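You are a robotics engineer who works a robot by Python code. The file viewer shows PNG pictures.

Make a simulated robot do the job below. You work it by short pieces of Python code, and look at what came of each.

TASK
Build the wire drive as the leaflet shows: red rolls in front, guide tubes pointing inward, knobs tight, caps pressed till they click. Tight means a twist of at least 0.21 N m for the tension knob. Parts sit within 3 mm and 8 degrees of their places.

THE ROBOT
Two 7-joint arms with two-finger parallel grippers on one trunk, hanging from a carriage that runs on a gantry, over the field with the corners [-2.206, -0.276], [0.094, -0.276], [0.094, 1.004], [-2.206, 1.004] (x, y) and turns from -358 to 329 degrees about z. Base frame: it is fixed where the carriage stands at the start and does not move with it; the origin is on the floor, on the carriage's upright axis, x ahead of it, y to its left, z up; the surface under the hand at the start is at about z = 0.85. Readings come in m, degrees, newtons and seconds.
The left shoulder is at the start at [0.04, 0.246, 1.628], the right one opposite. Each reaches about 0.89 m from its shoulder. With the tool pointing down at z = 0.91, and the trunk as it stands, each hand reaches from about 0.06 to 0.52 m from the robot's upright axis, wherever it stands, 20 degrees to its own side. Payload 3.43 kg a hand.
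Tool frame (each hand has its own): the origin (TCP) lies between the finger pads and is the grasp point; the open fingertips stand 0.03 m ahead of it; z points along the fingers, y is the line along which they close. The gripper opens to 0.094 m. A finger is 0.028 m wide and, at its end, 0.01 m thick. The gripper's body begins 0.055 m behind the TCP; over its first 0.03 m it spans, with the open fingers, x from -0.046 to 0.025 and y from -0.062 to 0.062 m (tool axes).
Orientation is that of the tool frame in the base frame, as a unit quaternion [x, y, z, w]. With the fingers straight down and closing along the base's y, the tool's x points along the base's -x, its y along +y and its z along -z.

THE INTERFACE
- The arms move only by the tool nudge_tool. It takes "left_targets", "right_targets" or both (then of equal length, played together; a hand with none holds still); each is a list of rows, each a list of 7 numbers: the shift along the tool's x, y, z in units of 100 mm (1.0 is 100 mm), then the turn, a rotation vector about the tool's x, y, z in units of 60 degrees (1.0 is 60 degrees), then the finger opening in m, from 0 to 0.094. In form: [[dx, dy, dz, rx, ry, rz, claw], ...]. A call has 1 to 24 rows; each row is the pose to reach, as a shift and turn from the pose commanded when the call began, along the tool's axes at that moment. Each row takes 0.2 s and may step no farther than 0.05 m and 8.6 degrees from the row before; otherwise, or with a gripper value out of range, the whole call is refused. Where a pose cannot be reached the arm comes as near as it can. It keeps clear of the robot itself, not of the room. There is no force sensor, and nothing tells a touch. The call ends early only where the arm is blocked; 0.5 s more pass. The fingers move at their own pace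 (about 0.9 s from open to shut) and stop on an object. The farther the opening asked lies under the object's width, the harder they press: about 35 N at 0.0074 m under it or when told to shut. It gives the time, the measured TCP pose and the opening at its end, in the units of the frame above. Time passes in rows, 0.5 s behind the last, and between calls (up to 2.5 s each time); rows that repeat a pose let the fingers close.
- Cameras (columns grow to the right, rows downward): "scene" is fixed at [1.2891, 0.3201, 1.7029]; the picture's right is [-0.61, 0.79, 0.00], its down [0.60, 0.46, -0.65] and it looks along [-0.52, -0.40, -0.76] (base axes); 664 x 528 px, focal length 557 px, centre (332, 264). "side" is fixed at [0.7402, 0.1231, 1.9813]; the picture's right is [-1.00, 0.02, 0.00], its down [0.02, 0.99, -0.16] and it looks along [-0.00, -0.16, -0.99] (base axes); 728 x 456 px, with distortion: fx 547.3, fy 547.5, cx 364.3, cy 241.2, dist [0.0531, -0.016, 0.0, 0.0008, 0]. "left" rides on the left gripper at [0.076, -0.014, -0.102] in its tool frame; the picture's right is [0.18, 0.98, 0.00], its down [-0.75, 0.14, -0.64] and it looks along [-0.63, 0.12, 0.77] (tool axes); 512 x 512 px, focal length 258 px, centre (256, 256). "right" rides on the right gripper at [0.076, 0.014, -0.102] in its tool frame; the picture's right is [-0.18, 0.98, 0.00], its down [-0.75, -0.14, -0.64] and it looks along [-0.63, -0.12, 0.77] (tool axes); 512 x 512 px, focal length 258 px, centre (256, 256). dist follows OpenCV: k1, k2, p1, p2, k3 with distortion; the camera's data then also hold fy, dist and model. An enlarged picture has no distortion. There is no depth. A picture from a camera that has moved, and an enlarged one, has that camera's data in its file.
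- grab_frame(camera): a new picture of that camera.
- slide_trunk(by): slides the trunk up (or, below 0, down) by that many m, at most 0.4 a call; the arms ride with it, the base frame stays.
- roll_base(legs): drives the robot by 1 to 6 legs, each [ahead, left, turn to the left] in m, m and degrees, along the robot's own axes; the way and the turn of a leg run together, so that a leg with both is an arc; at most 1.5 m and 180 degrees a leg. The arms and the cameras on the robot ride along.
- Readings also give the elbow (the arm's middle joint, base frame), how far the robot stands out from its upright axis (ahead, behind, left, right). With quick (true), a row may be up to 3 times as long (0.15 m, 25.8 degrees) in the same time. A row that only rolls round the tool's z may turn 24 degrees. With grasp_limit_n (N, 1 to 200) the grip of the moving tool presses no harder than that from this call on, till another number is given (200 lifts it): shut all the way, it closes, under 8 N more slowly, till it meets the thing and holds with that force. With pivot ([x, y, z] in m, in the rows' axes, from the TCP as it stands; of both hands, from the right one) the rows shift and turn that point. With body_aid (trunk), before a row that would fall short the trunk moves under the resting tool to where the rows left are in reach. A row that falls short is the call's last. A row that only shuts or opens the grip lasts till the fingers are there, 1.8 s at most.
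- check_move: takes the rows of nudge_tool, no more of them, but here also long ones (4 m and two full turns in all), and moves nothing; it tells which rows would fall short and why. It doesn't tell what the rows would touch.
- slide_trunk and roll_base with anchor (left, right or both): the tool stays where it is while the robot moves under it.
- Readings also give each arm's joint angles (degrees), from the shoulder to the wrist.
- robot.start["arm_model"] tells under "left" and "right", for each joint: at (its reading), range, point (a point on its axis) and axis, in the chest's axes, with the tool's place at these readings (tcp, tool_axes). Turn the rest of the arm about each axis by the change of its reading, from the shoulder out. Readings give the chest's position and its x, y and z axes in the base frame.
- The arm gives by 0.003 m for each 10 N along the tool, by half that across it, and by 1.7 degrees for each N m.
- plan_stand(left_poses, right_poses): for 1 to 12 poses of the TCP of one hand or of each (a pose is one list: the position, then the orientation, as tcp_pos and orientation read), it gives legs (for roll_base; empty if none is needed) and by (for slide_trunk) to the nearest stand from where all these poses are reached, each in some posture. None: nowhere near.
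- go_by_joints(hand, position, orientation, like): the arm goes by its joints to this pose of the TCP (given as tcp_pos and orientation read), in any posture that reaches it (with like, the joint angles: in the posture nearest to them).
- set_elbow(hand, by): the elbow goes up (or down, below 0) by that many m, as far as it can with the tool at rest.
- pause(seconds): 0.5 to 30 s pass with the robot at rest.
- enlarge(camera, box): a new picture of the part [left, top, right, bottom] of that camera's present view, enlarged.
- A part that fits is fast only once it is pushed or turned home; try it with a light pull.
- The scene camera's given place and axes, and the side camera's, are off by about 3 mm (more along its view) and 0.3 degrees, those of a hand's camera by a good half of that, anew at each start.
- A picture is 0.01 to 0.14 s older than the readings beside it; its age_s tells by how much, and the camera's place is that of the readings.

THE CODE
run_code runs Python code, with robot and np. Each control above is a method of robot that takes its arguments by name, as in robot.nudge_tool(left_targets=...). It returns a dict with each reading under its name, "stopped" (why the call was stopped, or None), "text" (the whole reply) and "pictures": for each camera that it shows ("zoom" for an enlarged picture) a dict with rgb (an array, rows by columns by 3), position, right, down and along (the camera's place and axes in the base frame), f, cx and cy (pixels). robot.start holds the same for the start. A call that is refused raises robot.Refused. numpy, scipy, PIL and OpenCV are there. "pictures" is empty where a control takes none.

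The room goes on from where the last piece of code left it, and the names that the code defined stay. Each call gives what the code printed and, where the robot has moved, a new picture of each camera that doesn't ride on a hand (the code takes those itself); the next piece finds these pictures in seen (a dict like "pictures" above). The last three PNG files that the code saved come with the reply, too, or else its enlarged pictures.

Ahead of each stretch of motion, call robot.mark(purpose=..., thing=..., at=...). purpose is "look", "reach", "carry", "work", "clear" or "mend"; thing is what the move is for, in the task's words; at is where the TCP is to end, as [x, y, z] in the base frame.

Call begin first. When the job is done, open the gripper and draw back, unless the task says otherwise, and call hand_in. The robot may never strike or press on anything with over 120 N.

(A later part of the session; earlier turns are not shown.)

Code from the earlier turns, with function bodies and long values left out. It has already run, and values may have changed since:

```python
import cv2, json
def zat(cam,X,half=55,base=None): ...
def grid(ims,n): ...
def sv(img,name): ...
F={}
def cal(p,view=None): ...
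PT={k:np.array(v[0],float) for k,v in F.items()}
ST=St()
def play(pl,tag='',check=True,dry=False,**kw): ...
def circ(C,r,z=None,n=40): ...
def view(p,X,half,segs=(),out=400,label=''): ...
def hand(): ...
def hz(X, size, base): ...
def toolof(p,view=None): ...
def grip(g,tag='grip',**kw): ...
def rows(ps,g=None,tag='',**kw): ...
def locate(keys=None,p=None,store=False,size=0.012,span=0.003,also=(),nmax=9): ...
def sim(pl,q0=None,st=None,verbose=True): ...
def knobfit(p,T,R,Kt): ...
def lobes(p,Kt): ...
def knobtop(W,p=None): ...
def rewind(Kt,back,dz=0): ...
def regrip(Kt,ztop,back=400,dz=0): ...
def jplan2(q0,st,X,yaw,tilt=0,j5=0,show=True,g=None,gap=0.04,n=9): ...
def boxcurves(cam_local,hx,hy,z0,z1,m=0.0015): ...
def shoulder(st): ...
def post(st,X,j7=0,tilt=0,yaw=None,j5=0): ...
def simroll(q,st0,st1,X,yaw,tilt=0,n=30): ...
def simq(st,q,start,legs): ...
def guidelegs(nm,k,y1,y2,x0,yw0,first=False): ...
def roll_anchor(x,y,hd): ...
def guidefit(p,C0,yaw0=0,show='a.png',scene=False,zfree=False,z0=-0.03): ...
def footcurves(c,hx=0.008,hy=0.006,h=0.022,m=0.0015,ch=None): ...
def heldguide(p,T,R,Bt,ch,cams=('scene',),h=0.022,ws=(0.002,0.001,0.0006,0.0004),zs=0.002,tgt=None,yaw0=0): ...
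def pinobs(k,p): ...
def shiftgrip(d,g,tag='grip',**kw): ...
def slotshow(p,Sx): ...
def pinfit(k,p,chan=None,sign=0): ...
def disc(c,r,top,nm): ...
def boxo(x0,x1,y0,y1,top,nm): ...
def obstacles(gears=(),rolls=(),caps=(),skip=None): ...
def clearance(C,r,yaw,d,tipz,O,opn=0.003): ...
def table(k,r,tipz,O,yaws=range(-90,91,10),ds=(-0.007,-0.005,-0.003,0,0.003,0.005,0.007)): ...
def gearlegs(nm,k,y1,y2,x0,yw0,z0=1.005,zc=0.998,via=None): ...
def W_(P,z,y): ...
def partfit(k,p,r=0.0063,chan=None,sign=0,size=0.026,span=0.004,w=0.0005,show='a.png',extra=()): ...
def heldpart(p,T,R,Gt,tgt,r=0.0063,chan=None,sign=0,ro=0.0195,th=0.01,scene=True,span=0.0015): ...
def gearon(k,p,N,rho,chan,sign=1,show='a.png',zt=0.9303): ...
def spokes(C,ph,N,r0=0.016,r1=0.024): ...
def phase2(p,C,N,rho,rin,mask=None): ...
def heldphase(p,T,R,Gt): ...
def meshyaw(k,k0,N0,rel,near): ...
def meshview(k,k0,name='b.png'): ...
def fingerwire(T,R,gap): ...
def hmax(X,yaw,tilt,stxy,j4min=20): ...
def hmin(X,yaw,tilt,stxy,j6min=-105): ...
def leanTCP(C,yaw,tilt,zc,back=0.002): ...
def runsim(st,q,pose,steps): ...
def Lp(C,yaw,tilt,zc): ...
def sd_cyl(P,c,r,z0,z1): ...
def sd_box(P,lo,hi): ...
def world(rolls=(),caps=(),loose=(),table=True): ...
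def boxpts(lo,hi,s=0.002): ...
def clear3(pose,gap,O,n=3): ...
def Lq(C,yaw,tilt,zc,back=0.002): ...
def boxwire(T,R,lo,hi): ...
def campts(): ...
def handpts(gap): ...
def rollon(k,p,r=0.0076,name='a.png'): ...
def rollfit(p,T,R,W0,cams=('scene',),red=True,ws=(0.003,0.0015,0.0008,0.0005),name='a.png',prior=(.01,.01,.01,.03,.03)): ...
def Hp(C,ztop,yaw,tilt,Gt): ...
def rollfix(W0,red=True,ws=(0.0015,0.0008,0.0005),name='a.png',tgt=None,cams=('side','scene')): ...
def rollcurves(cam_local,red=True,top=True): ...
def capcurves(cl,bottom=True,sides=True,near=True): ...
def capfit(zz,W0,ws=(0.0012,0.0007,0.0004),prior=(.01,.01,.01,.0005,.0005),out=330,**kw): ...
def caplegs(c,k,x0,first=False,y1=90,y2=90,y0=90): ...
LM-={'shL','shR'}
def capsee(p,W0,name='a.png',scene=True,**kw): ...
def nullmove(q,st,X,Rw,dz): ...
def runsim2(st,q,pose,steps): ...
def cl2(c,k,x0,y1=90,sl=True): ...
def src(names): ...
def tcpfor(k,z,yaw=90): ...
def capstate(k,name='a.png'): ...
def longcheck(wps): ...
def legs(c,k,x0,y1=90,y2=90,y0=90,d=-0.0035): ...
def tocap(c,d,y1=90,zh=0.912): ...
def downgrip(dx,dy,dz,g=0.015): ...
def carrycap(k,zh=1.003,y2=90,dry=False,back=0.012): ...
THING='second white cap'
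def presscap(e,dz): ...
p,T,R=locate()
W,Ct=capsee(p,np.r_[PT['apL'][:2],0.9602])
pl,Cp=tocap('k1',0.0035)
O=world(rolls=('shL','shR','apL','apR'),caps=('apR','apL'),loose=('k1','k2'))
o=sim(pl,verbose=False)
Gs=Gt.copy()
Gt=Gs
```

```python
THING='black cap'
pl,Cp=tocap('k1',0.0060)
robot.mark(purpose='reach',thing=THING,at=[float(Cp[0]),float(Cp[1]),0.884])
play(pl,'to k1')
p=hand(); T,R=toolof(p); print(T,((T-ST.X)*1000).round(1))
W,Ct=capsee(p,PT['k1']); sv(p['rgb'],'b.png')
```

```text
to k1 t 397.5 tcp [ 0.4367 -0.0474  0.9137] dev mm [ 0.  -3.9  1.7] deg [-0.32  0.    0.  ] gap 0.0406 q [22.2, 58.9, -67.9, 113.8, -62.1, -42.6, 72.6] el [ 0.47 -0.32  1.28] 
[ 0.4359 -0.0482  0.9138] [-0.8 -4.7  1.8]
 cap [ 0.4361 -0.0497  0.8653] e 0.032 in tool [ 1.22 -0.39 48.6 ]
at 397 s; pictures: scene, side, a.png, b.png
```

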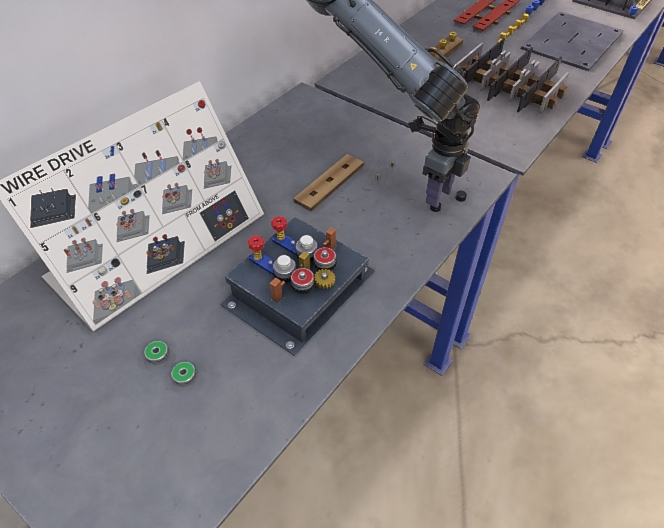

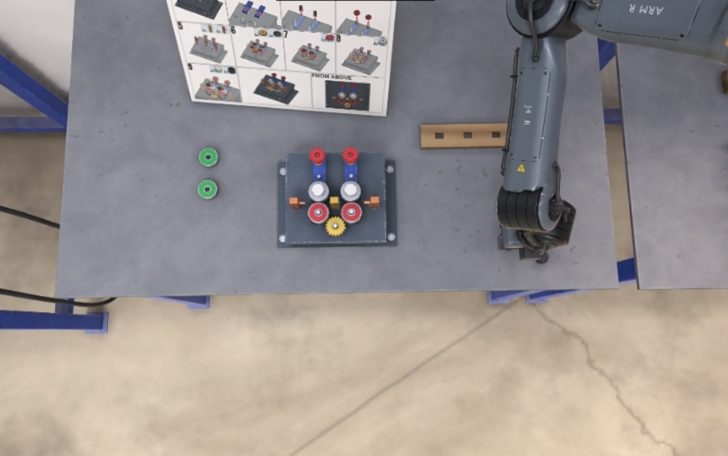

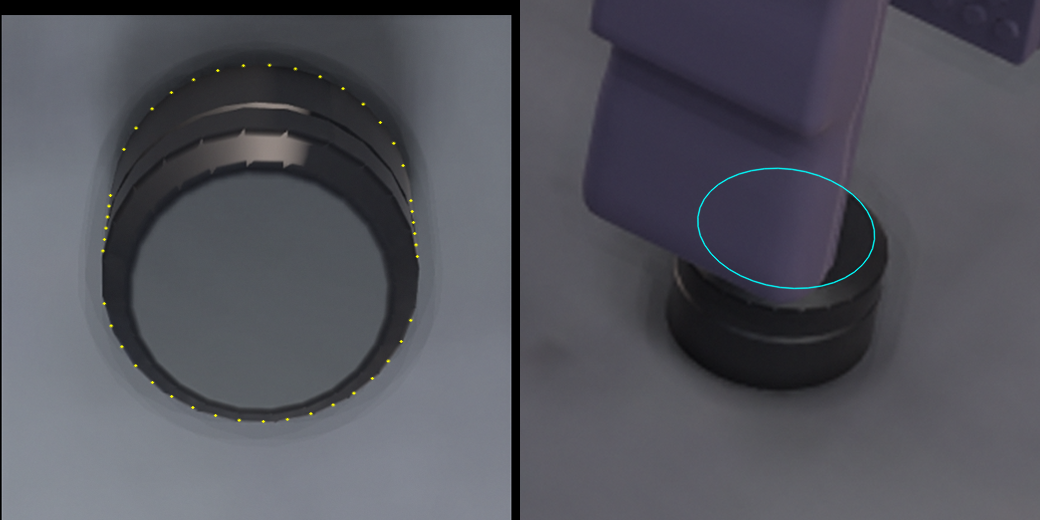

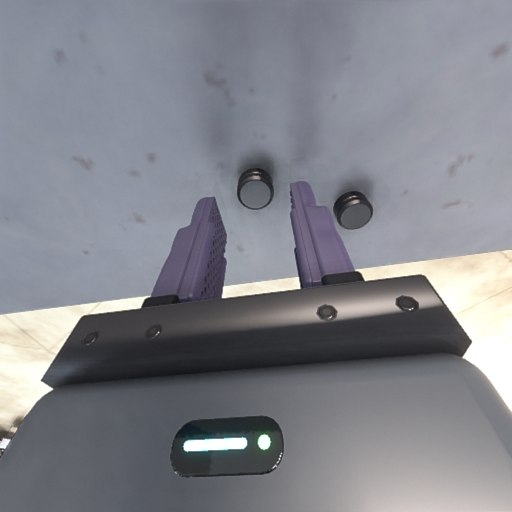

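```python
downgrip(0.0002,0.0025,0.0296)
p=hand(); T,R=toolof(p); print(T,((T-ST.X)*1000).round(1))
W,Ct=capsee(p,T+R@np.array([0.004,0,0.019]),sides=False); Gt=Ct.copy()
pl=carrycap('shL',dry=True)
O=world(rolls=('shL','shR','apL','apR'),caps=('apR','apL'),loose=('k2',))
print(min([clear3(p_,0.024,O,1)[0] for p_,g in pl[2:]]))
print(clear3(np.array(tcpfor('shL',0.9602+Gt[2])),0.032,O,5))
```

```text
grip t 399.2 tcp [ 0.4369 -0.0431  0.8836] dev mm [ 0.  -2.1  1.2] deg [-0.32  0.    0.  ] gap 0.0223 q [20.9, 56.4, -69.0, 108.4, -56.9, -42.9, 67.1] el [ 0.47 -0.32  1.27] 
[ 0.4378 -0.0438  0.8843] [ 1.  -2.8  1.9]
 cap [ 0.4413 -0.0377  0.8474] e 0.125 in tool [-6.25 -3.56 36.94]
[ 0.439 -0.041  0.905 90.     0.   ] [ 22.  58. -68. 112. -60. -43.  71.] 0.0 [ 0.48 -0.31  1.28] 
[ 0.464 -0.047  0.934 90.     0.   ] [ 24.  62. -65. 115. -65. -39.  73.] 0.0 [ 0.49 -0.32  1.3 ] 
[ 0.502 -0.056  0.95  90.     0.   ] [ 27.  64. -63. 113. -67. -34.  71.] 0.0 [ 0.49 -0.33  1.31] 
[ 0.541 -0.065  0.965 90.     0.   ] [ 29.  67. -61. 110. -69. -29.  68.] 0.0 [ 0.5  -0.33  1.33] 
[ 0.58  -0.074  0.98  90.     0.   ] [ 32.  68. -59. 106. -71. -25.  64.] 0.0 [ 0.5  -0.33  1.34] 
[ 0.618 -0.084  0.996 90.     0.   ] [ 35.  68. -58. 101. -73. -21.  60.] 0.0 [ 0.51 -0.33  1.35] 
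[ 0.658 -0.092  1.009 90.     0.   ] [ 39.  68. -57.  94. -75. -18.  54.] 0.0 [ 0.51 -0.32  1.35] 
[ 0.7   -0.098  1.013 90.     0.   ] [ 42.  65. -57.  84. -77. -17.  47.] 0.0 [ 0.52 -0.31  1.35] 
[ 0.742 -0.103  1.014 90.     0.   ] [ 47.  61. -57.  72. -78. -16.  39.] 0.0 [ 0.53 -0.28  1.34] 
[ 0.78  -0.107  1.014 90.     0.   ] [ 52.  56. -59.  58. -78. -16.  31.] 0.0 [ 0.55 -0.26  1.34] 
[ 0.807 -0.11   1.011 90.     0.   ] [ 57.  52. -61.  46. -77. -16.  23.] 0.0 [ 0.56 -0.23  1.35] 
[ 0.821 -0.111  1.003 90.     0.   ] [ 59.  47. -63.  36. -75. -15.  17.] 0.0 [ 0.56 -0.2   1.35] 
12 rows: every row is in reach
(np.float64(15.0), 'finger', 'guideC')
[(np.float64(9.1), 'finger', 'guideC'), (np.float64(14.3), 'finger', 'capapL'), (np.float64(15.3), 'finger', 'shL'), (np.float64(17.4), 'finger', 'guideL'), (np.float64(22.6), 'finger', 'rollshL')]
at 399 s; pictures: scene, side, a.png
```

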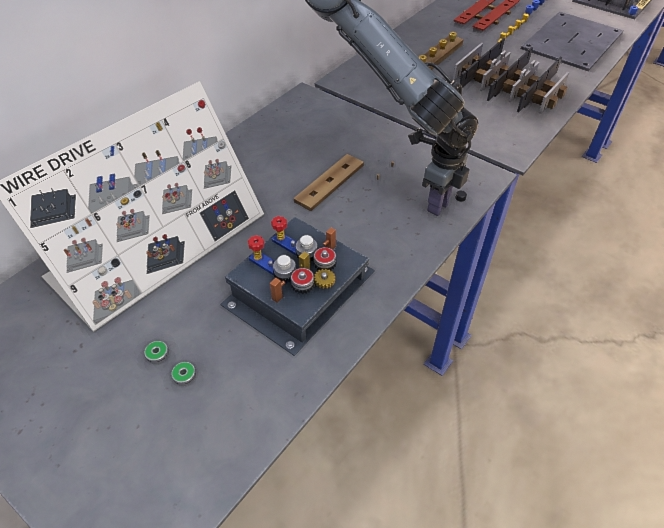

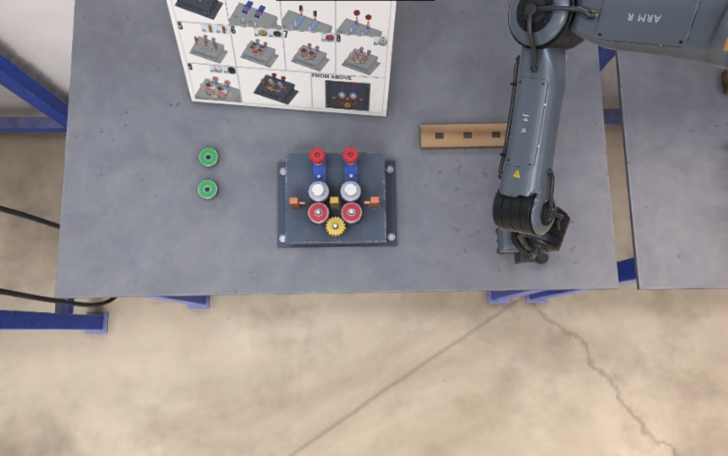

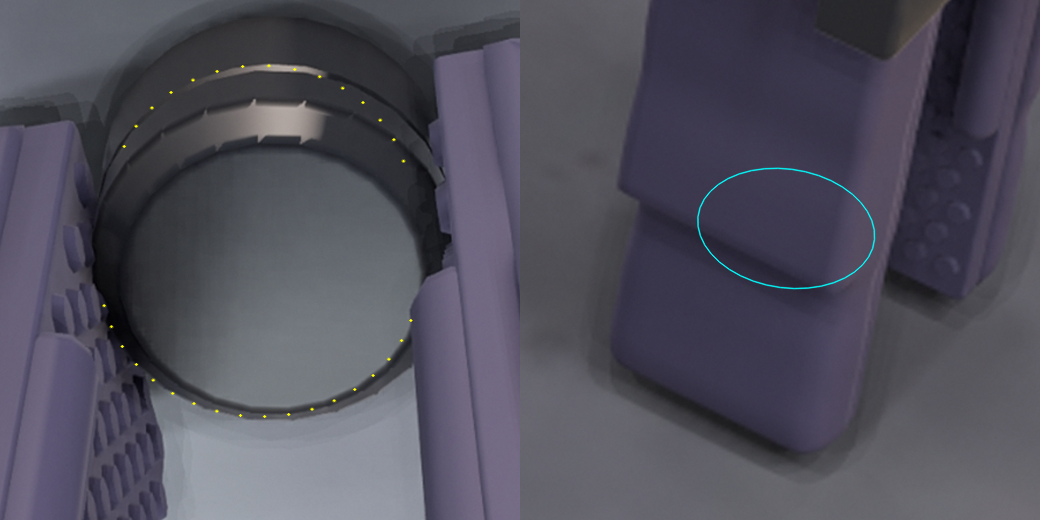

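```python
def capsee2(p,W0,name='a.png',ws=(0.0012,0.0007,0.0005,0.0004),prior=(.01,.01,.002,.0005,.0005),scene=True,**kw):
    T,R=toolof(p,p.get('view')); z=cal(hz(W0-[0,0,0.005],0.02,p),p.get('view'))
    W,tl,e,im=capfit([z],W0,ws=ws,prior=prior,out=520,near=False,**kw); Ct=R.T@(W-T)
    if scene: im=np.hstack([im,view(cal(zat('scene',W0,half=22)),W0-[0,0,0.005],0.03,[circ(W0,0.0101)],520)])
    sv(im,name); print(' cap',W,'e',round(e,3),'in tool',(Ct*1000).round(2)); return W,Ct
for x in(0.005,0.006,0.007):
    W,Ct=capsee2(p,T+R@np.array([x,0,0.0188]),sides=False)
```

```text
cap [ 0.4379 -0.0491  0.8655] e 0.036 in tool [ 5.25 -0.06 18.83]
 cap [ 0.4384 -0.0494  0.8644] e 0.163 in tool [ 5.56 -0.64 20.  ]
 cap [ 0.4373 -0.052   0.8682] e 0.12 in tool [ 8.12  0.54 16.12]
at 399 s; pictures: a.png
```

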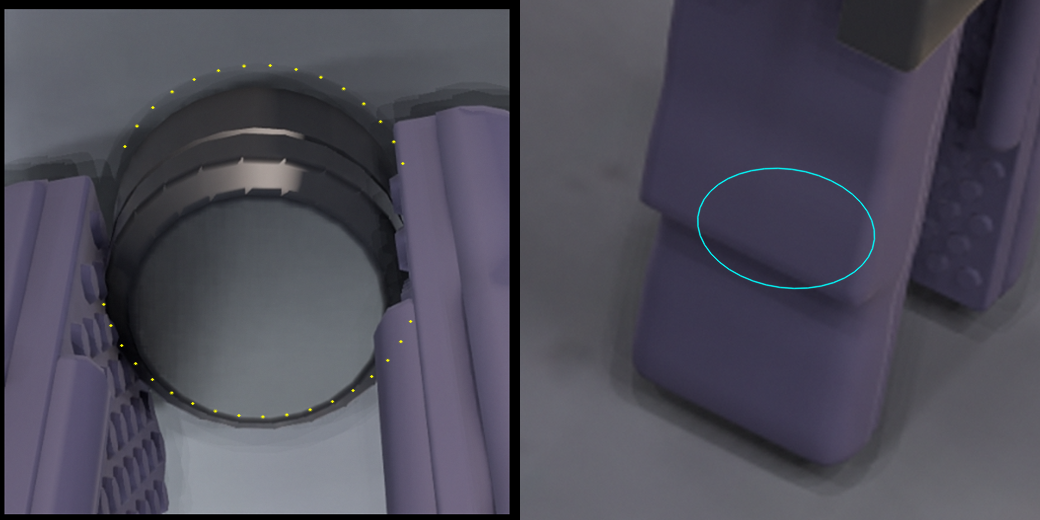

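```python
Gt=np.array([0.00525,-0.00006,0.01883])
def capstate(k,name='a.png'):
    p,T,R=locate()
    W,Ct=capsee2(p,T+R@Gt,sides=False,name=name,ws=(0.0007,0.0005,0.0004))
    print('cap-pin',((W-PT[k])*1000).round(2),'top z',W[2].round(4),'slip',((Ct-Gt)*1000).round(2),'by tool',((T+R@Gt-PT[k])*1000).round(2))
    return p,W,Ct
print(clear3(np.array(tcpfor('shL',0.9602+Gt[2])),0.032,O,5))
LM.discard('rL')
carrycap('shL',zh=1.002)
p,W,Ct=capstate('shL'); sv(p['rgb'],'b.png'); sv(grid(list(ST.ims),5),'c.png')
```

```text
[(np.float64(4.5), 'finger', 'rollshL'), (np.float64(5.7), 'finger', 'guideC'), (np.float64(10.9), 'finger', 'shC'), (np.float64(11.0), 'finger', 'shL'), (np.float64(12.6), 'finger', 'guideL')]
carry t 402.1 tcp [ 0.8255 -0.1001  1.0029] dev mm [ 0.6 -0.7  0.9] deg [-0.32  0.    0.  ] gap 0.0225 q [63.1, 43.4, -68.4, 29.7, -74.4, -11.6, 16.7] el [ 0.57 -0.18  1.35] 
 locate [ 0.826  -0.0999  1.0041] dev [ 1.16 -0.48  2.1 ] [-0.23  0.01 -0.04] noise [-0.7  0.9 -0.1] [0.01 0.   0.03] ['rR', 'pinL'] max res 0.02 dropped []
 cap [ 0.8261 -0.1051  0.9851] e 0.02 in tool [ 5.16 -0.1  18.98]
cap-pin [ 1.2  -0.47 32.89] top z 0.9851 slip [-0.09 -0.04  0.15] by tool [ 1.15 -0.56 33.04]
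at 402 s; pictures: scene, side, a.png, b.png, c.png
```

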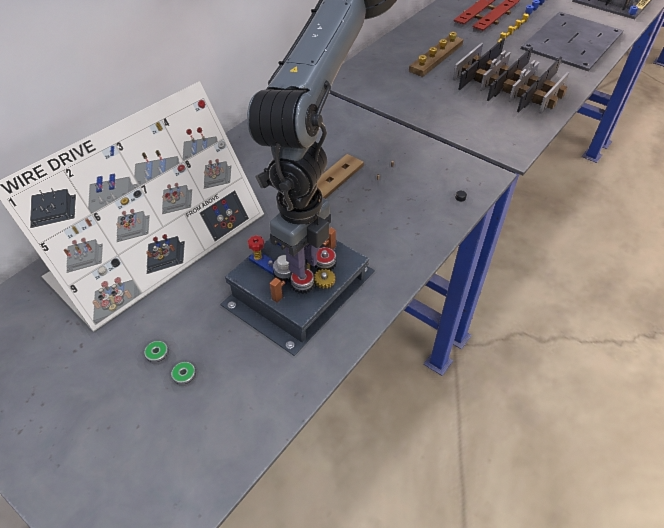

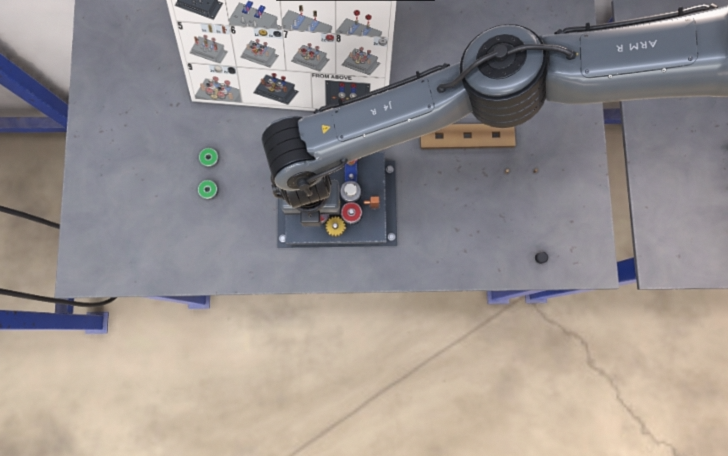

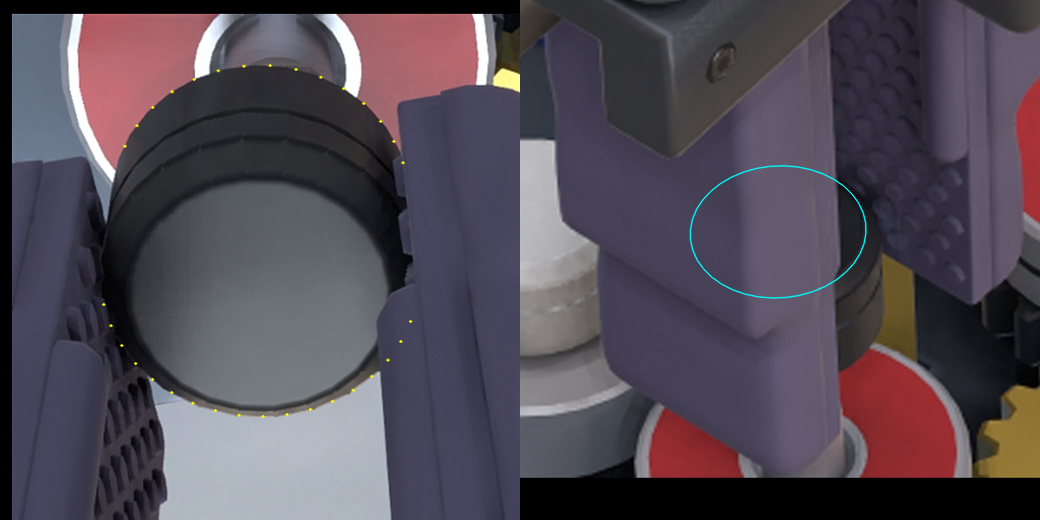

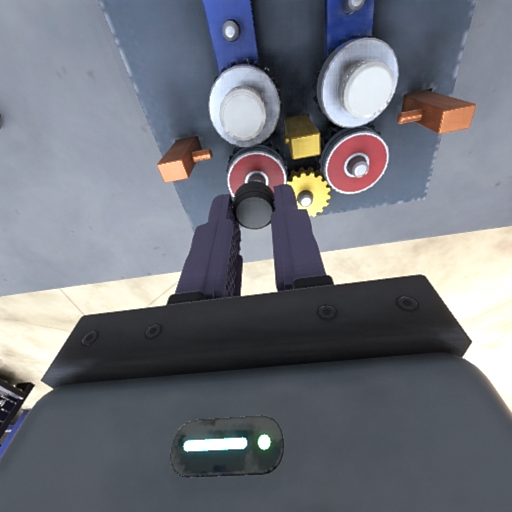

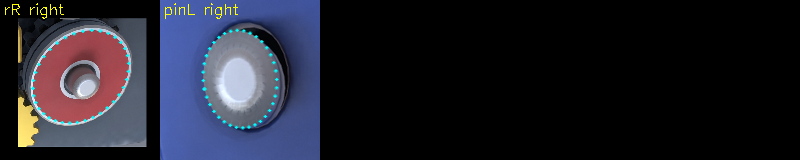

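```python
for k,a in(('cwL','apL'),('cwR','apR')):
    PT[k]=np.r_[PT[a][:2],0.9600]; F[k]=[PT[k].copy(),0.0098,(1/3,1/3,1/3),-1]
p,T,R=locate(keys=['cwL','cwR','rR','pinL','shC'],span=0.002)
print('by tool',((T+R@Gt-PT['shL'])*1000).round(2))
sv(grid([cv2.resize(i,(320,320)) for i in ST.ims],5),'c.png')
```

```text
locate [ 0.826  -0.0999  1.0042] dev [ 1.12 -0.48  2.19] [-0.24 -0.01 -0.04] noise [-0.8  1.   0. ] [-0.   -0.01  0.03] ['cwR', 'rR', 'pinL'] max res 0.09 dropped [('shC', np.float64(2.68)), ('cwL', np.float64(0.22))]
by tool [ 1.12 -0.56 33.13]
at 402 s; pictures: c.png
```

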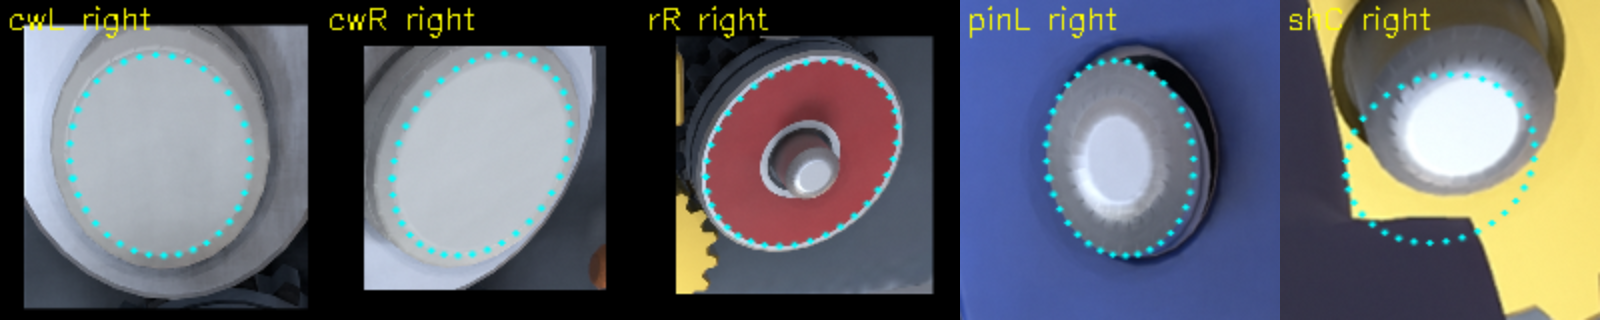

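```python
LM|={'cwL','cwR'}
presscap((-0.0005,0.0008),0.0251+0.0055)
p,W,Ct=capstate('shL'); sv(p['rgb'],'b.png')
```

```text
press t 403.8 tcp [ 0.8249 -0.1     0.9776] dev mm [ 0.5 -1.4  6.2] deg [-0.24  0.24  0.  ] gap 0.0225 q [63.2, 37.8, -70.8, 18.5, -71.0, -8.6, 11.5] el [ 0.56 -0.15  1.34] 
 locate [ 0.8251 -0.0991  0.9785] dev [ 0.71 -0.45  7.09] [-0.38  0.29 -0.06] noise [-0.7 -0.8 -0.9] [-0.01  0.   -0.  ] ['rR', 'pinL'] max res 0.01 dropped [('cwR', np.float64(1.5)), ('cwL', np.float64(0.23))]
 cap [ 0.8251 -0.1043  0.9593] e 0.042 in tool [ 5.07 -0.06 19.23]
cap-pin [0.1  0.4  7.04] top z 0.9593 slip [-0.18  0.    0.4 ] by tool [0.11 0.22 7.44]
at 404 s; pictures: scene, side, a.png, b.png
```

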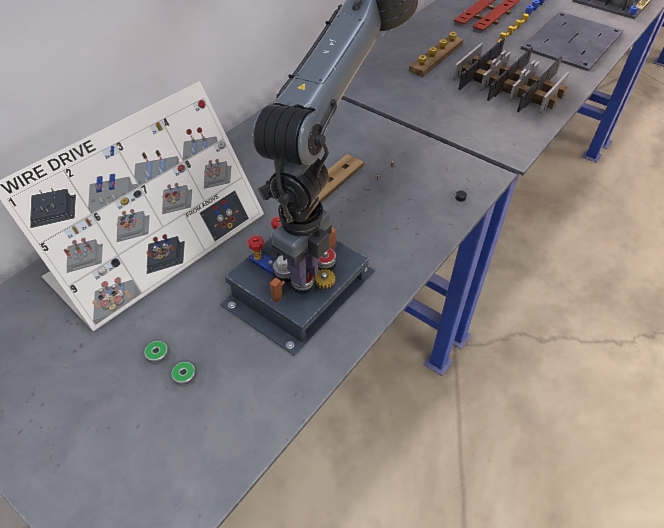

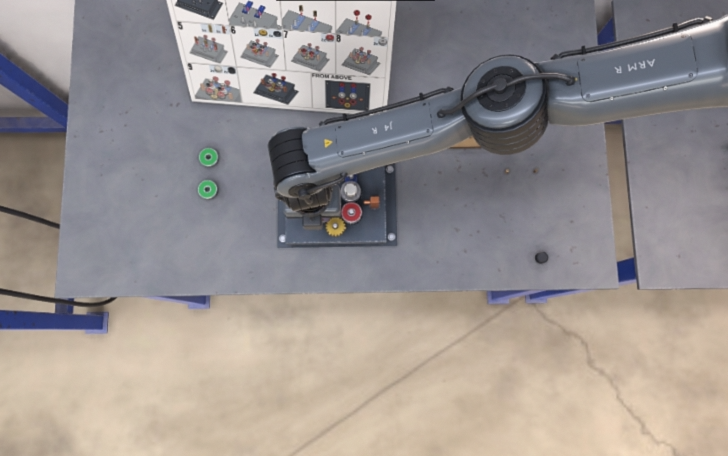

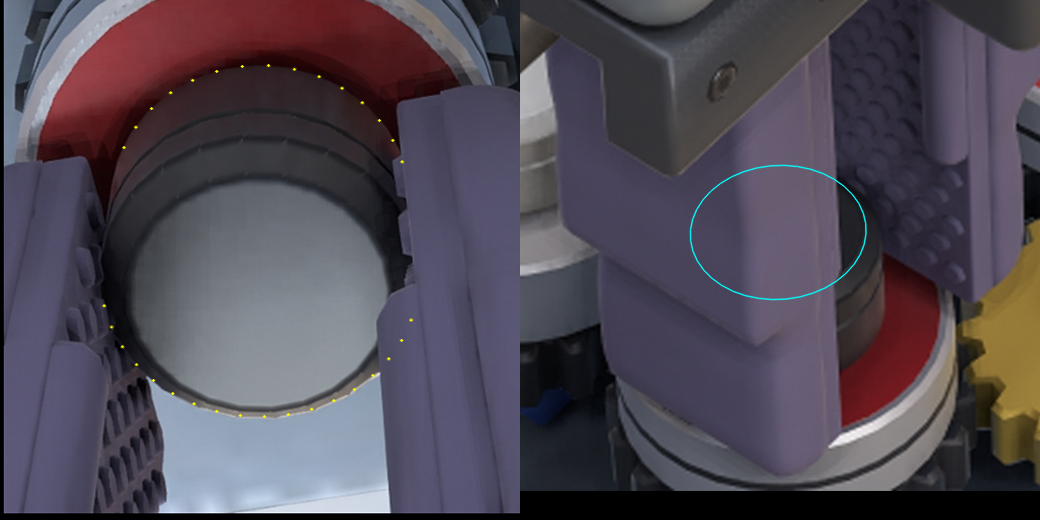

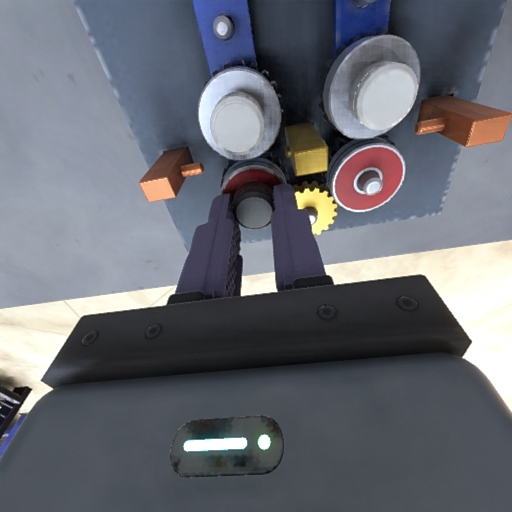

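```python
rows([(0,0,0.0035),(0,0,0.0053),(0,0,0.0061)],tag='pull')
p,W,Ct=capstate('shL'); sv(grid([cv2.resize(i,(320,320)) for i in ST.ims],4),'c.png')
```

```text
pull t 404.7 tcp [ 0.8247 -0.1001  0.9776] dev mm [ 0.3 -1.5  0.1] deg [-0.24 -0.08  0.  ] gap 0.0225 q [62.4, 39.5, -69.8, 22.1, -71.0, -9.5, 13.0] el [ 0.57 -0.16  1.34] 
 locate [ 0.8249 -0.0993  0.9785] dev [ 0.56 -0.65  1.  ] [-0.18 -0.04 -0.04] noise [-0.8 -0.7  1. ] [0.05 0.03 0.  ] ['cwL', 'rR', 'pinL'] max res 0.17 dropped [('cwR', np.float64(0.51))]
 cap [ 0.8251 -0.1044  0.9594] e 0.043 in tool [ 5.06 -0.14 19.13]
cap-pin [0.15 0.29 7.13] top z 0.9594 slip [-0.19 -0.08  0.3 ] by tool [0.07 0.1  7.43]
at 405 s; pictures: scene, side, a.png, c.png
```

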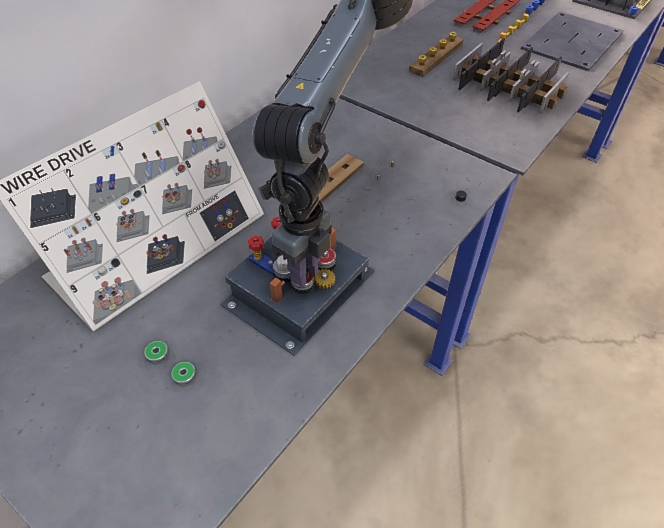

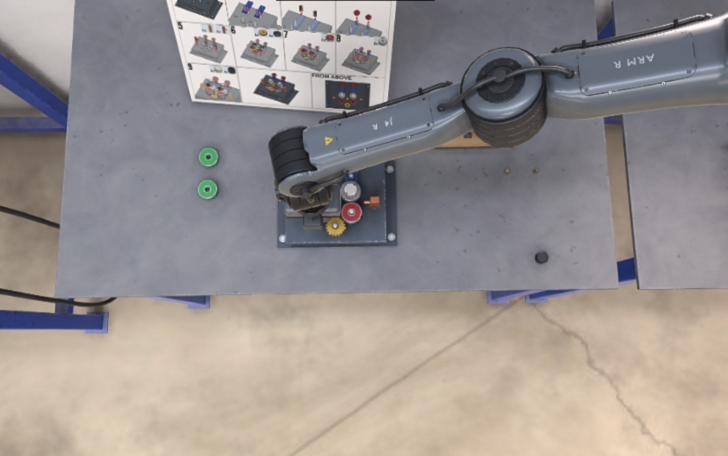

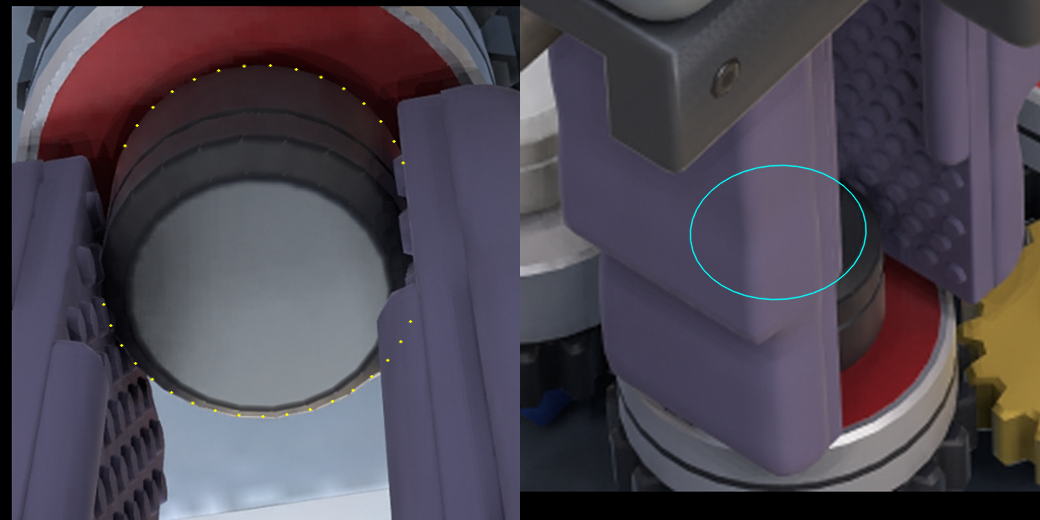

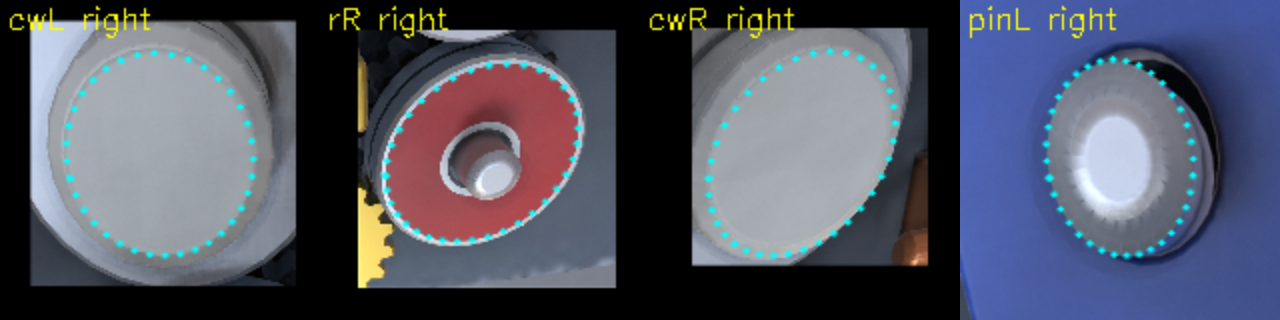

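```python
robot.mark(purpose='clear',thing=THING,at=[float(ST.X[0]),float(ST.X[1]),1.015])
grip(0.032)
p,T,R=locate()
W,Ct=capsee2(p,np.r_[PT['shL'][:2],0.9597])
print('cap-pin',((W-PT['shL'])*1000).round(2),'top z',W[2].round(4))
pl,Cp=tocap('k2',0.0065)
O=world(rolls=('shL','shR','apL','apR'),caps=('apR','apL','shL'),loose=('k2',))
o=sim(pl,verbose=False)
for (p_,g),a in zip(pl,o): print(p_.round(3),g,clear3(p_,g,O,1),a[0].round(0),a[3].round(2))
play(pl,dry=True)
```

```text
grip t 405.4 tcp [ 0.8255 -0.1005  0.977 ] dev mm [ 1.1 -1.9 -0.5] deg [-0.24 -0.08  0.  ] gap 0.0315 q [62.1, 39.9, -69.6, 23.0, -71.1, -9.7, 13.4] el [ 0.56 -0.16  1.34] 
 locate [ 0.8241 -0.1001  0.9784] dev [-0.34 -1.52  0.91] [-0.18  0.04 -0.04] noise [-1.8  0.4  0.1] [ 0.05  0.03 -0.01] ['cwL', 'rR', 'pinL'] max res 0.16 dropped [('cwR', np.float64(0.52))]
 cap [ 0.8251 -0.1043  0.9593] e 0.028 in tool [ 4.14 -1.05 19.16]
cap-pin [0.14 0.33 7.01] top z 0.9593
[ 0.824 -0.099  0.988 90.     0.   ] 0.032 [(np.float64(2.9), 'finger', 'capshL')] [ 61.  43. -68.  29. -73. -11.  16.] [ 0.56 -0.17  1.34]
[ 0.824 -0.099  1.01  90.     0.   ] 0.032 [(np.float64(18.6), 'finger', 'capshL')] [ 62.  46. -67.  35. -76. -13.  19.] [ 0.57 -0.19  1.35]
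[ 0.787 -0.092  1.015 90.     0.   ] 0.032 [(np.float64(23.5), 'finger', 'capshL')] [ 56.  54. -62.  55. -78. -15.  31.] [ 0.55 -0.24  1.35]
[ 0.743 -0.085  1.013 90.     0.   ] 0.04 [(np.float64(28.8), 'finger', 'shR')] [ 49.  59. -60.  71. -78. -17.  41.] [ 0.54 -0.27  1.34]
[ 0.699 -0.077  1.01  90.     0.   ] 0.04 [(np.float64(35.2), 'finger', 'guideR')] [ 45.  62. -59.  83. -77. -18.  49.] [ 0.53 -0.29  1.34]
[ 0.654 -0.07   1.005 90.     0.   ] 0.04 [(np.float64(45.3), 'finger', 'guideR')] [ 41.  65. -59.  93. -76. -20.  56.] [ 0.52 -0.31  1.34]
[ 0.611 -0.061  0.997 90.     0.   ] 0.04 [(np.float64(75.8), 'finger', 'plate')] [ 38.  66. -59. 101. -75. -22.  63.] [ 0.51 -0.32  1.34]
[ 0.568 -0.053  0.989 90.     0.   ] 0.04 [(np.float64(106.1), 'finger', 'plate')] [ 35.  66. -61. 108. -74. -26.  69.] [ 0.51 -0.32  1.33]
[ 0.524 -0.044  0.981 90.     0.   ] 0.04 [(np.float64(100.0), 'finger', 'table')] [ 32.  64. -62. 113. -73. -30.  74.] [ 0.5  -0.32  1.32]
[ 0.481 -0.035  0.972 90.     0.   ] 0.04 [(np.float64(91.5), 'finger', 'table')] [ 30.  62. -64. 118. -73. -35.  80.] [ 0.5  -0.31  1.31]
[ 0.438 -0.027  0.964 90.     0.   ] 0.04 [(np.float64(69.3), 'finger', 'k2')] [ 28.  59. -67. 121. -74. -41.  86.] [ 0.49 -0.3   1.29]
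[ 0.399 -0.019  0.951 90.     0.   ] 0.04 [(np.float64(53.1), 'finger', 'k2')] [ 26.  55. -70. 122. -74. -46.  89.] [ 0.49 -0.29  1.27]
[ 0.381 -0.016  0.928 90.     0.   ] 0.04 [(np.float64(30.3), 'finger', 'k2')] [ 23.  53. -71. 119. -70. -49.  86.] [ 0.48 -0.29  1.26]
[ 0.373 -0.015  0.912 90.     0.   ] 0.04 [(np.float64(15.9), 'finger', 'k2')] [ 22.  52. -72. 117. -66. -51.  83.] [ 0.47 -0.29  1.25]
14 rows: every row is in reach
at 405 s; pictures: scene, side, a.png
```

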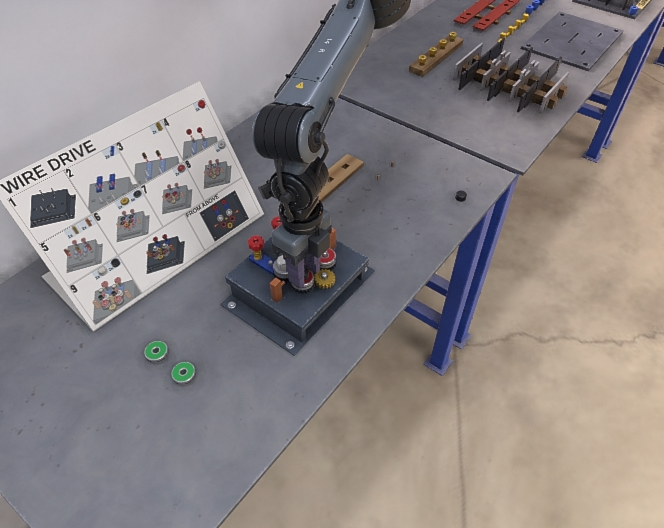

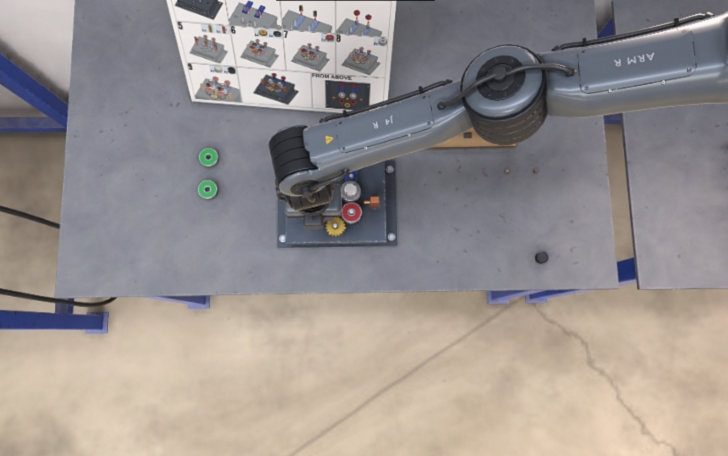

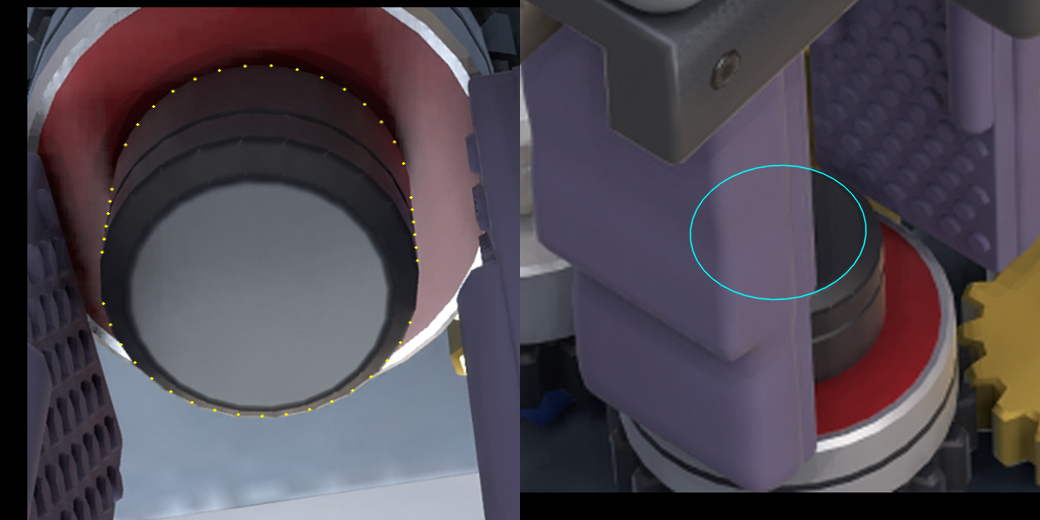

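```python
THING='second black cap'
robot.mark(purpose='reach',thing=THING,at=[float(Cp[0]),float(Cp[1]),0.884])
play(pl,'to k2')
p=hand(); T,R=toolof(p); print(T,((T-ST.X)*1000).round(1))
W,Ct=capsee(p,PT['k2']); sv(p['rgb'],'b.png')
```

```text
to k2 t 408.7 tcp [ 0.3731 -0.0186  0.9115] dev mm [-0.1 -3.5 -0.5] deg [-0.41  0.08  0.32] gap 0.0406 q [26.3, 51.9, -77.7, 116.7, -64.6, -49.5, 83.8] el [ 0.48 -0.28  1.26] 
[ 0.374  -0.0189  0.9135] [ 0.8 -3.8  1.5]
 cap [ 0.3741 -0.021   0.8662] e 0.027 in tool [ 1.93 -0.15 47.26]
at 409 s; pictures: scene, side, a.png, b.png
```

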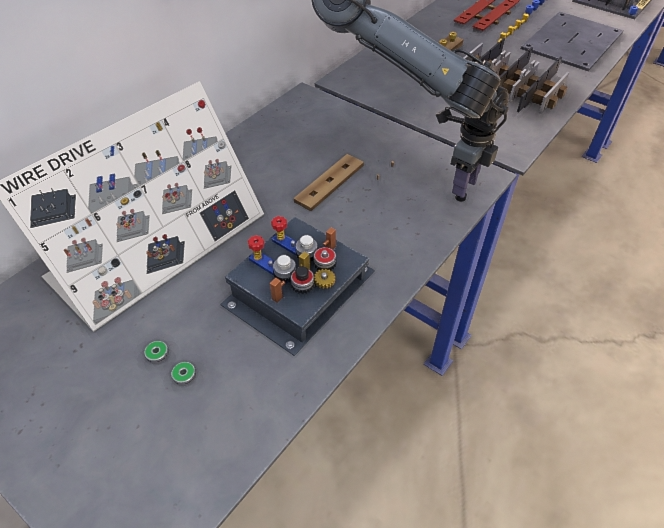

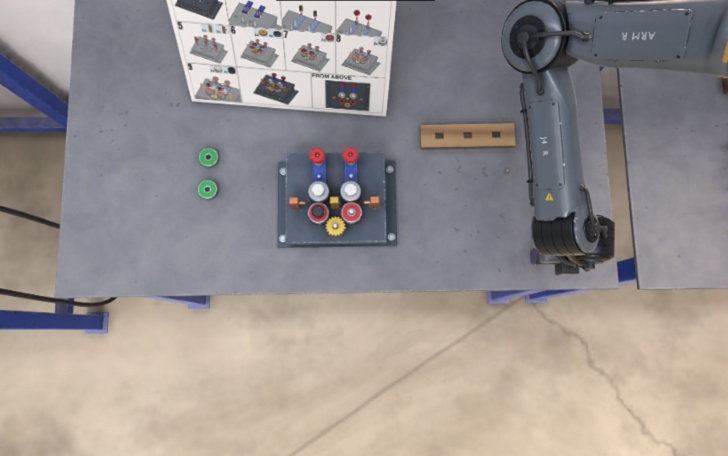

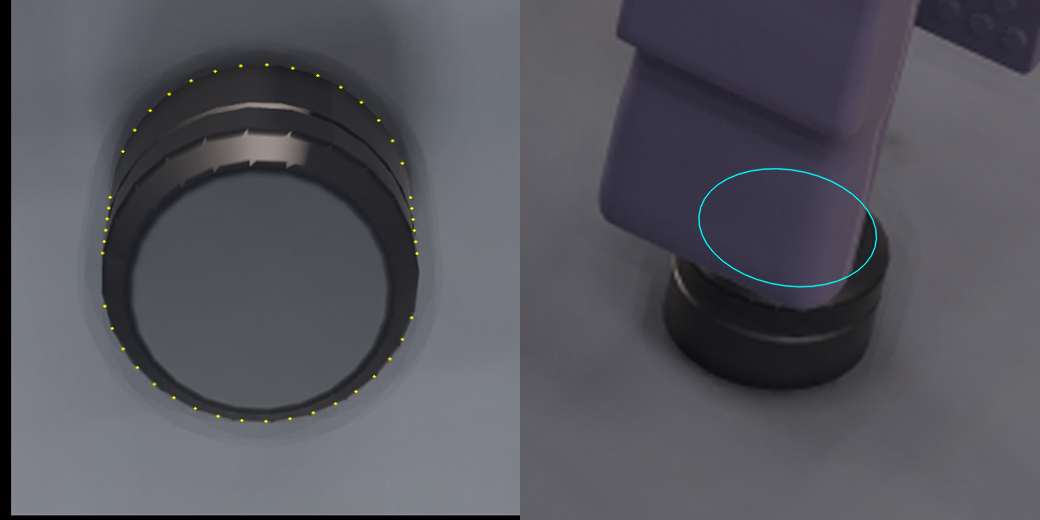

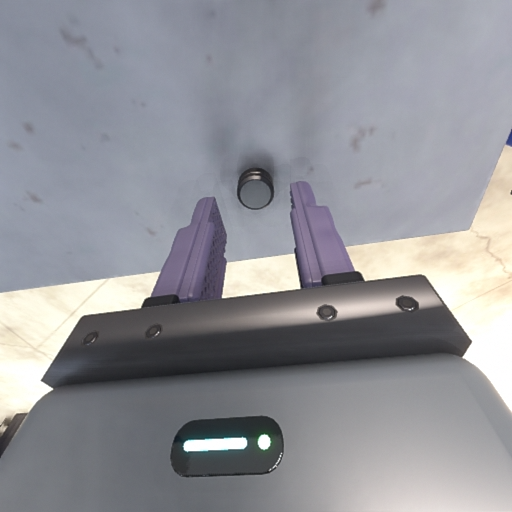

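```python
downgrip(0.0,0.0016,0.0284)
p=hand(); T,R=toolof(p); print(T,((T-ST.X)*1000).round(1))
best=None
for x in(0.0035,0.004,0.0045,0.005,0.0055,0.006):
    z=cal(hz(T+R@np.array([x,0,0.024]),0.02,p),p.get('view'))
    W,tl,e,im=capfit([z],T+R@np.array([x,0,0.019]),ws=(0.0012,0.0007,0.0005,0.0004),prior=(.01,.01,.002,.0005,.0005),out=520,near=False,sides=False)
    Ct=R.T@(W-T); print(x,round(e,3),(Ct*1000).round(2),W)
    if best is None or e<best[0]: best=(e,Ct,im)
Gt=best[1].copy(); sv(best[2],'a.png')
pl=carrycap('shR',dry=True,zh=1.002)
O=world(rolls=('shL','shR','apL','apR'),caps=('apR','apL','shL'))
print(min([clear3(p_,0.024,O,1)[0] for p_,g in pl[2:]]))
print(clear3(np.array(tcpfor('shR',0.9597+Gt[2])),0.032,O,5))
```

```text
grip t 410.7 tcp [ 0.3727 -0.0159  0.8847] dev mm [-0.5 -2.4  1.1] deg [-0.41  0.08  0.32] gap 0.023 q [25.9, 50.5, -80.1, 112.2, -58.3, -49.4, 78.4] el [ 0.48 -0.28  1.25] 
[ 0.3733 -0.0163  0.8844] [ 0.1 -2.9  0.8]
0.0035 0.077 [ 6.78  0.41 15.56] [ 0.3729 -0.0232  0.8689]
0.004 0.033 [ 4.93 -0.01 20.1 ] [ 0.3733 -0.0214  0.8643]
0.0045 0.035 [ 4.94 -0.01 20.09] [ 0.3733 -0.0214  0.8643]
0.005 0.038 [ 4.9  -0.01 20.13] [ 0.3733 -0.0214  0.8643]
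0.0055 0.038 [ 4.9  -0.01 20.14] [ 0.3733 -0.0214  0.8643]
0.006 0.042 [ 4.91 -0.01 20.14] [ 0.3733 -0.0214  0.8643]
[ 0.376 -0.014  0.907 90.     0.   ] [ 27.  52. -79. 116. -63. -49.  83.] 0.0 [ 0.48 -0.28  1.26] 
[ 0.403 -0.02   0.933 90.     0.   ] [ 30.  56. -76. 119. -68. -45.  86.] 0.0 [ 0.49 -0.29  1.28] 
[ 0.443 -0.029  0.945 90.     0.   ] [ 32.  60. -74. 118. -68. -40.  82.] 0.0 [ 0.5 -0.3  1.3] 
[ 0.482 -0.038  0.958 90.     0.   ] [ 34.  63. -72. 116. -68. -35.  78.] 0.0 [ 0.5  -0.31  1.32] 
[ 0.522 -0.047  0.97  90.     0.   ] [ 37.  65. -70. 113. -69. -30.  74.] 0.0 [ 0.51 -0.32  1.33] 
[ 0.562 -0.056  0.982 90.     0.   ] [ 39.  67. -68. 109. -70. -25.  69.] 0.0 [ 0.51 -0.32  1.34] 
[ 0.602 -0.065  0.994 90.     0.   ] [ 42.  68. -67. 103. -72. -21.  65.] 0.0 [ 0.52 -0.32  1.35] 
[ 0.642 -0.074  1.006 90.     0.   ] [ 44.  67. -65.  97. -73. -18.  59.] 0.0 [ 0.52 -0.32  1.36] 
[ 0.683 -0.084  1.013 90.     0.   ] [ 47.  66. -65.  89. -75. -16.  53.] 0.0 [ 0.53 -0.31  1.36] 
[ 0.72  -0.093  1.014 90.     0.   ] [ 50.  63. -65.  79. -75. -14.  46.] 0.0 [ 0.53 -0.29  1.36] 
[ 0.747 -0.098  1.011 90.     0.   ] [ 52.  61. -66.  71. -75. -13.  40.] 0.0 [ 0.54 -0.28  1.35] 
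[ 0.761 -0.1    1.002 90.     0.   ] [ 53.  58. -66.  65. -74. -13.  37.] 0.0 [ 0.54 -0.27  1.35] 
12 rows: every row is in reach
(np.float64(15.1), 'finger', 'guideC')
[(np.float64(5.3), 'finger', 'rollshR'), (np.float64(5.4), 'finger', 'guideC'), (np.float64(11.0), 'finger', 'shR'), (np.float64(11.7), 'finger', 'shC'), (np.float64(12.4), 'finger', 'guideR')]
at 411 s; pictures: scene, side, a.png
```

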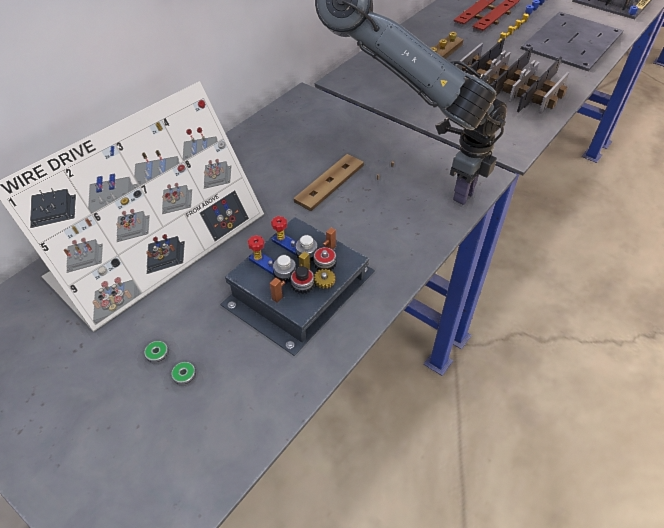

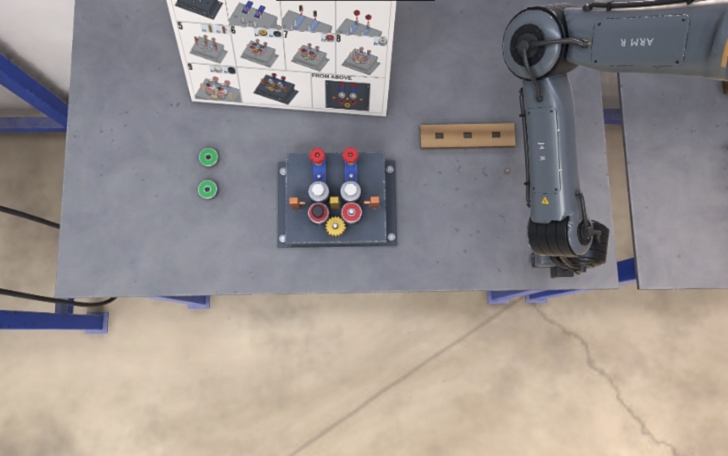

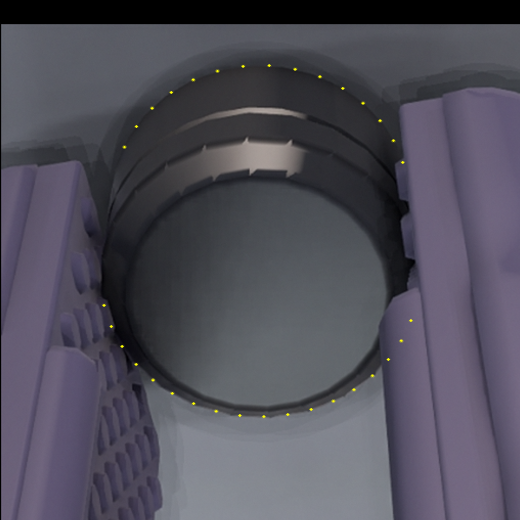

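```python
LM.discard('rR'); LM.add('rL')
carrycap('shR',zh=1.003)
p,W,Ct=capstate('shR'); sv(p['rgb'],'b.png'); sv(grid([cv2.resize(i,(320,320)) for i in ST.ims],5),'c.png')
```

```text
carry t 413.5 tcp [ 0.7608 -0.1009  1.0044] dev mm [-0.2 -1.1  1.4] deg [-0.41  0.08  0.32] gap 0.0229 q [53.9, 57.7, -66.2, 64.1, -75.2, -13.3, 36.1] el [ 0.54 -0.27  1.35] 
 locate [ 0.7605 -0.1013  1.0047] dev [-0.49 -1.56  1.67] [-0.32  0.15  0.37] noise [-1.2 -0.2 -1.2] [ 0.    0.02 -0.  ] ['rL', 'pinR', 'pinL'] max res 0.02 dropped [('cwL', np.float64(0.41)), ('cwR', np.float64(0.21))]
 cap [ 0.7605 -0.1063  0.9844] e 0.024 in tool [ 4.84 -0.03 20.3 ]
cap-pin [-0.49 -1.59 32.16] top z 0.9844 slip [-0.08 -0.02  0.2 ] by tool [-0.51 -1.67 32.36]
at 414 s; pictures: scene, side, a.png, b.png, c.png
```

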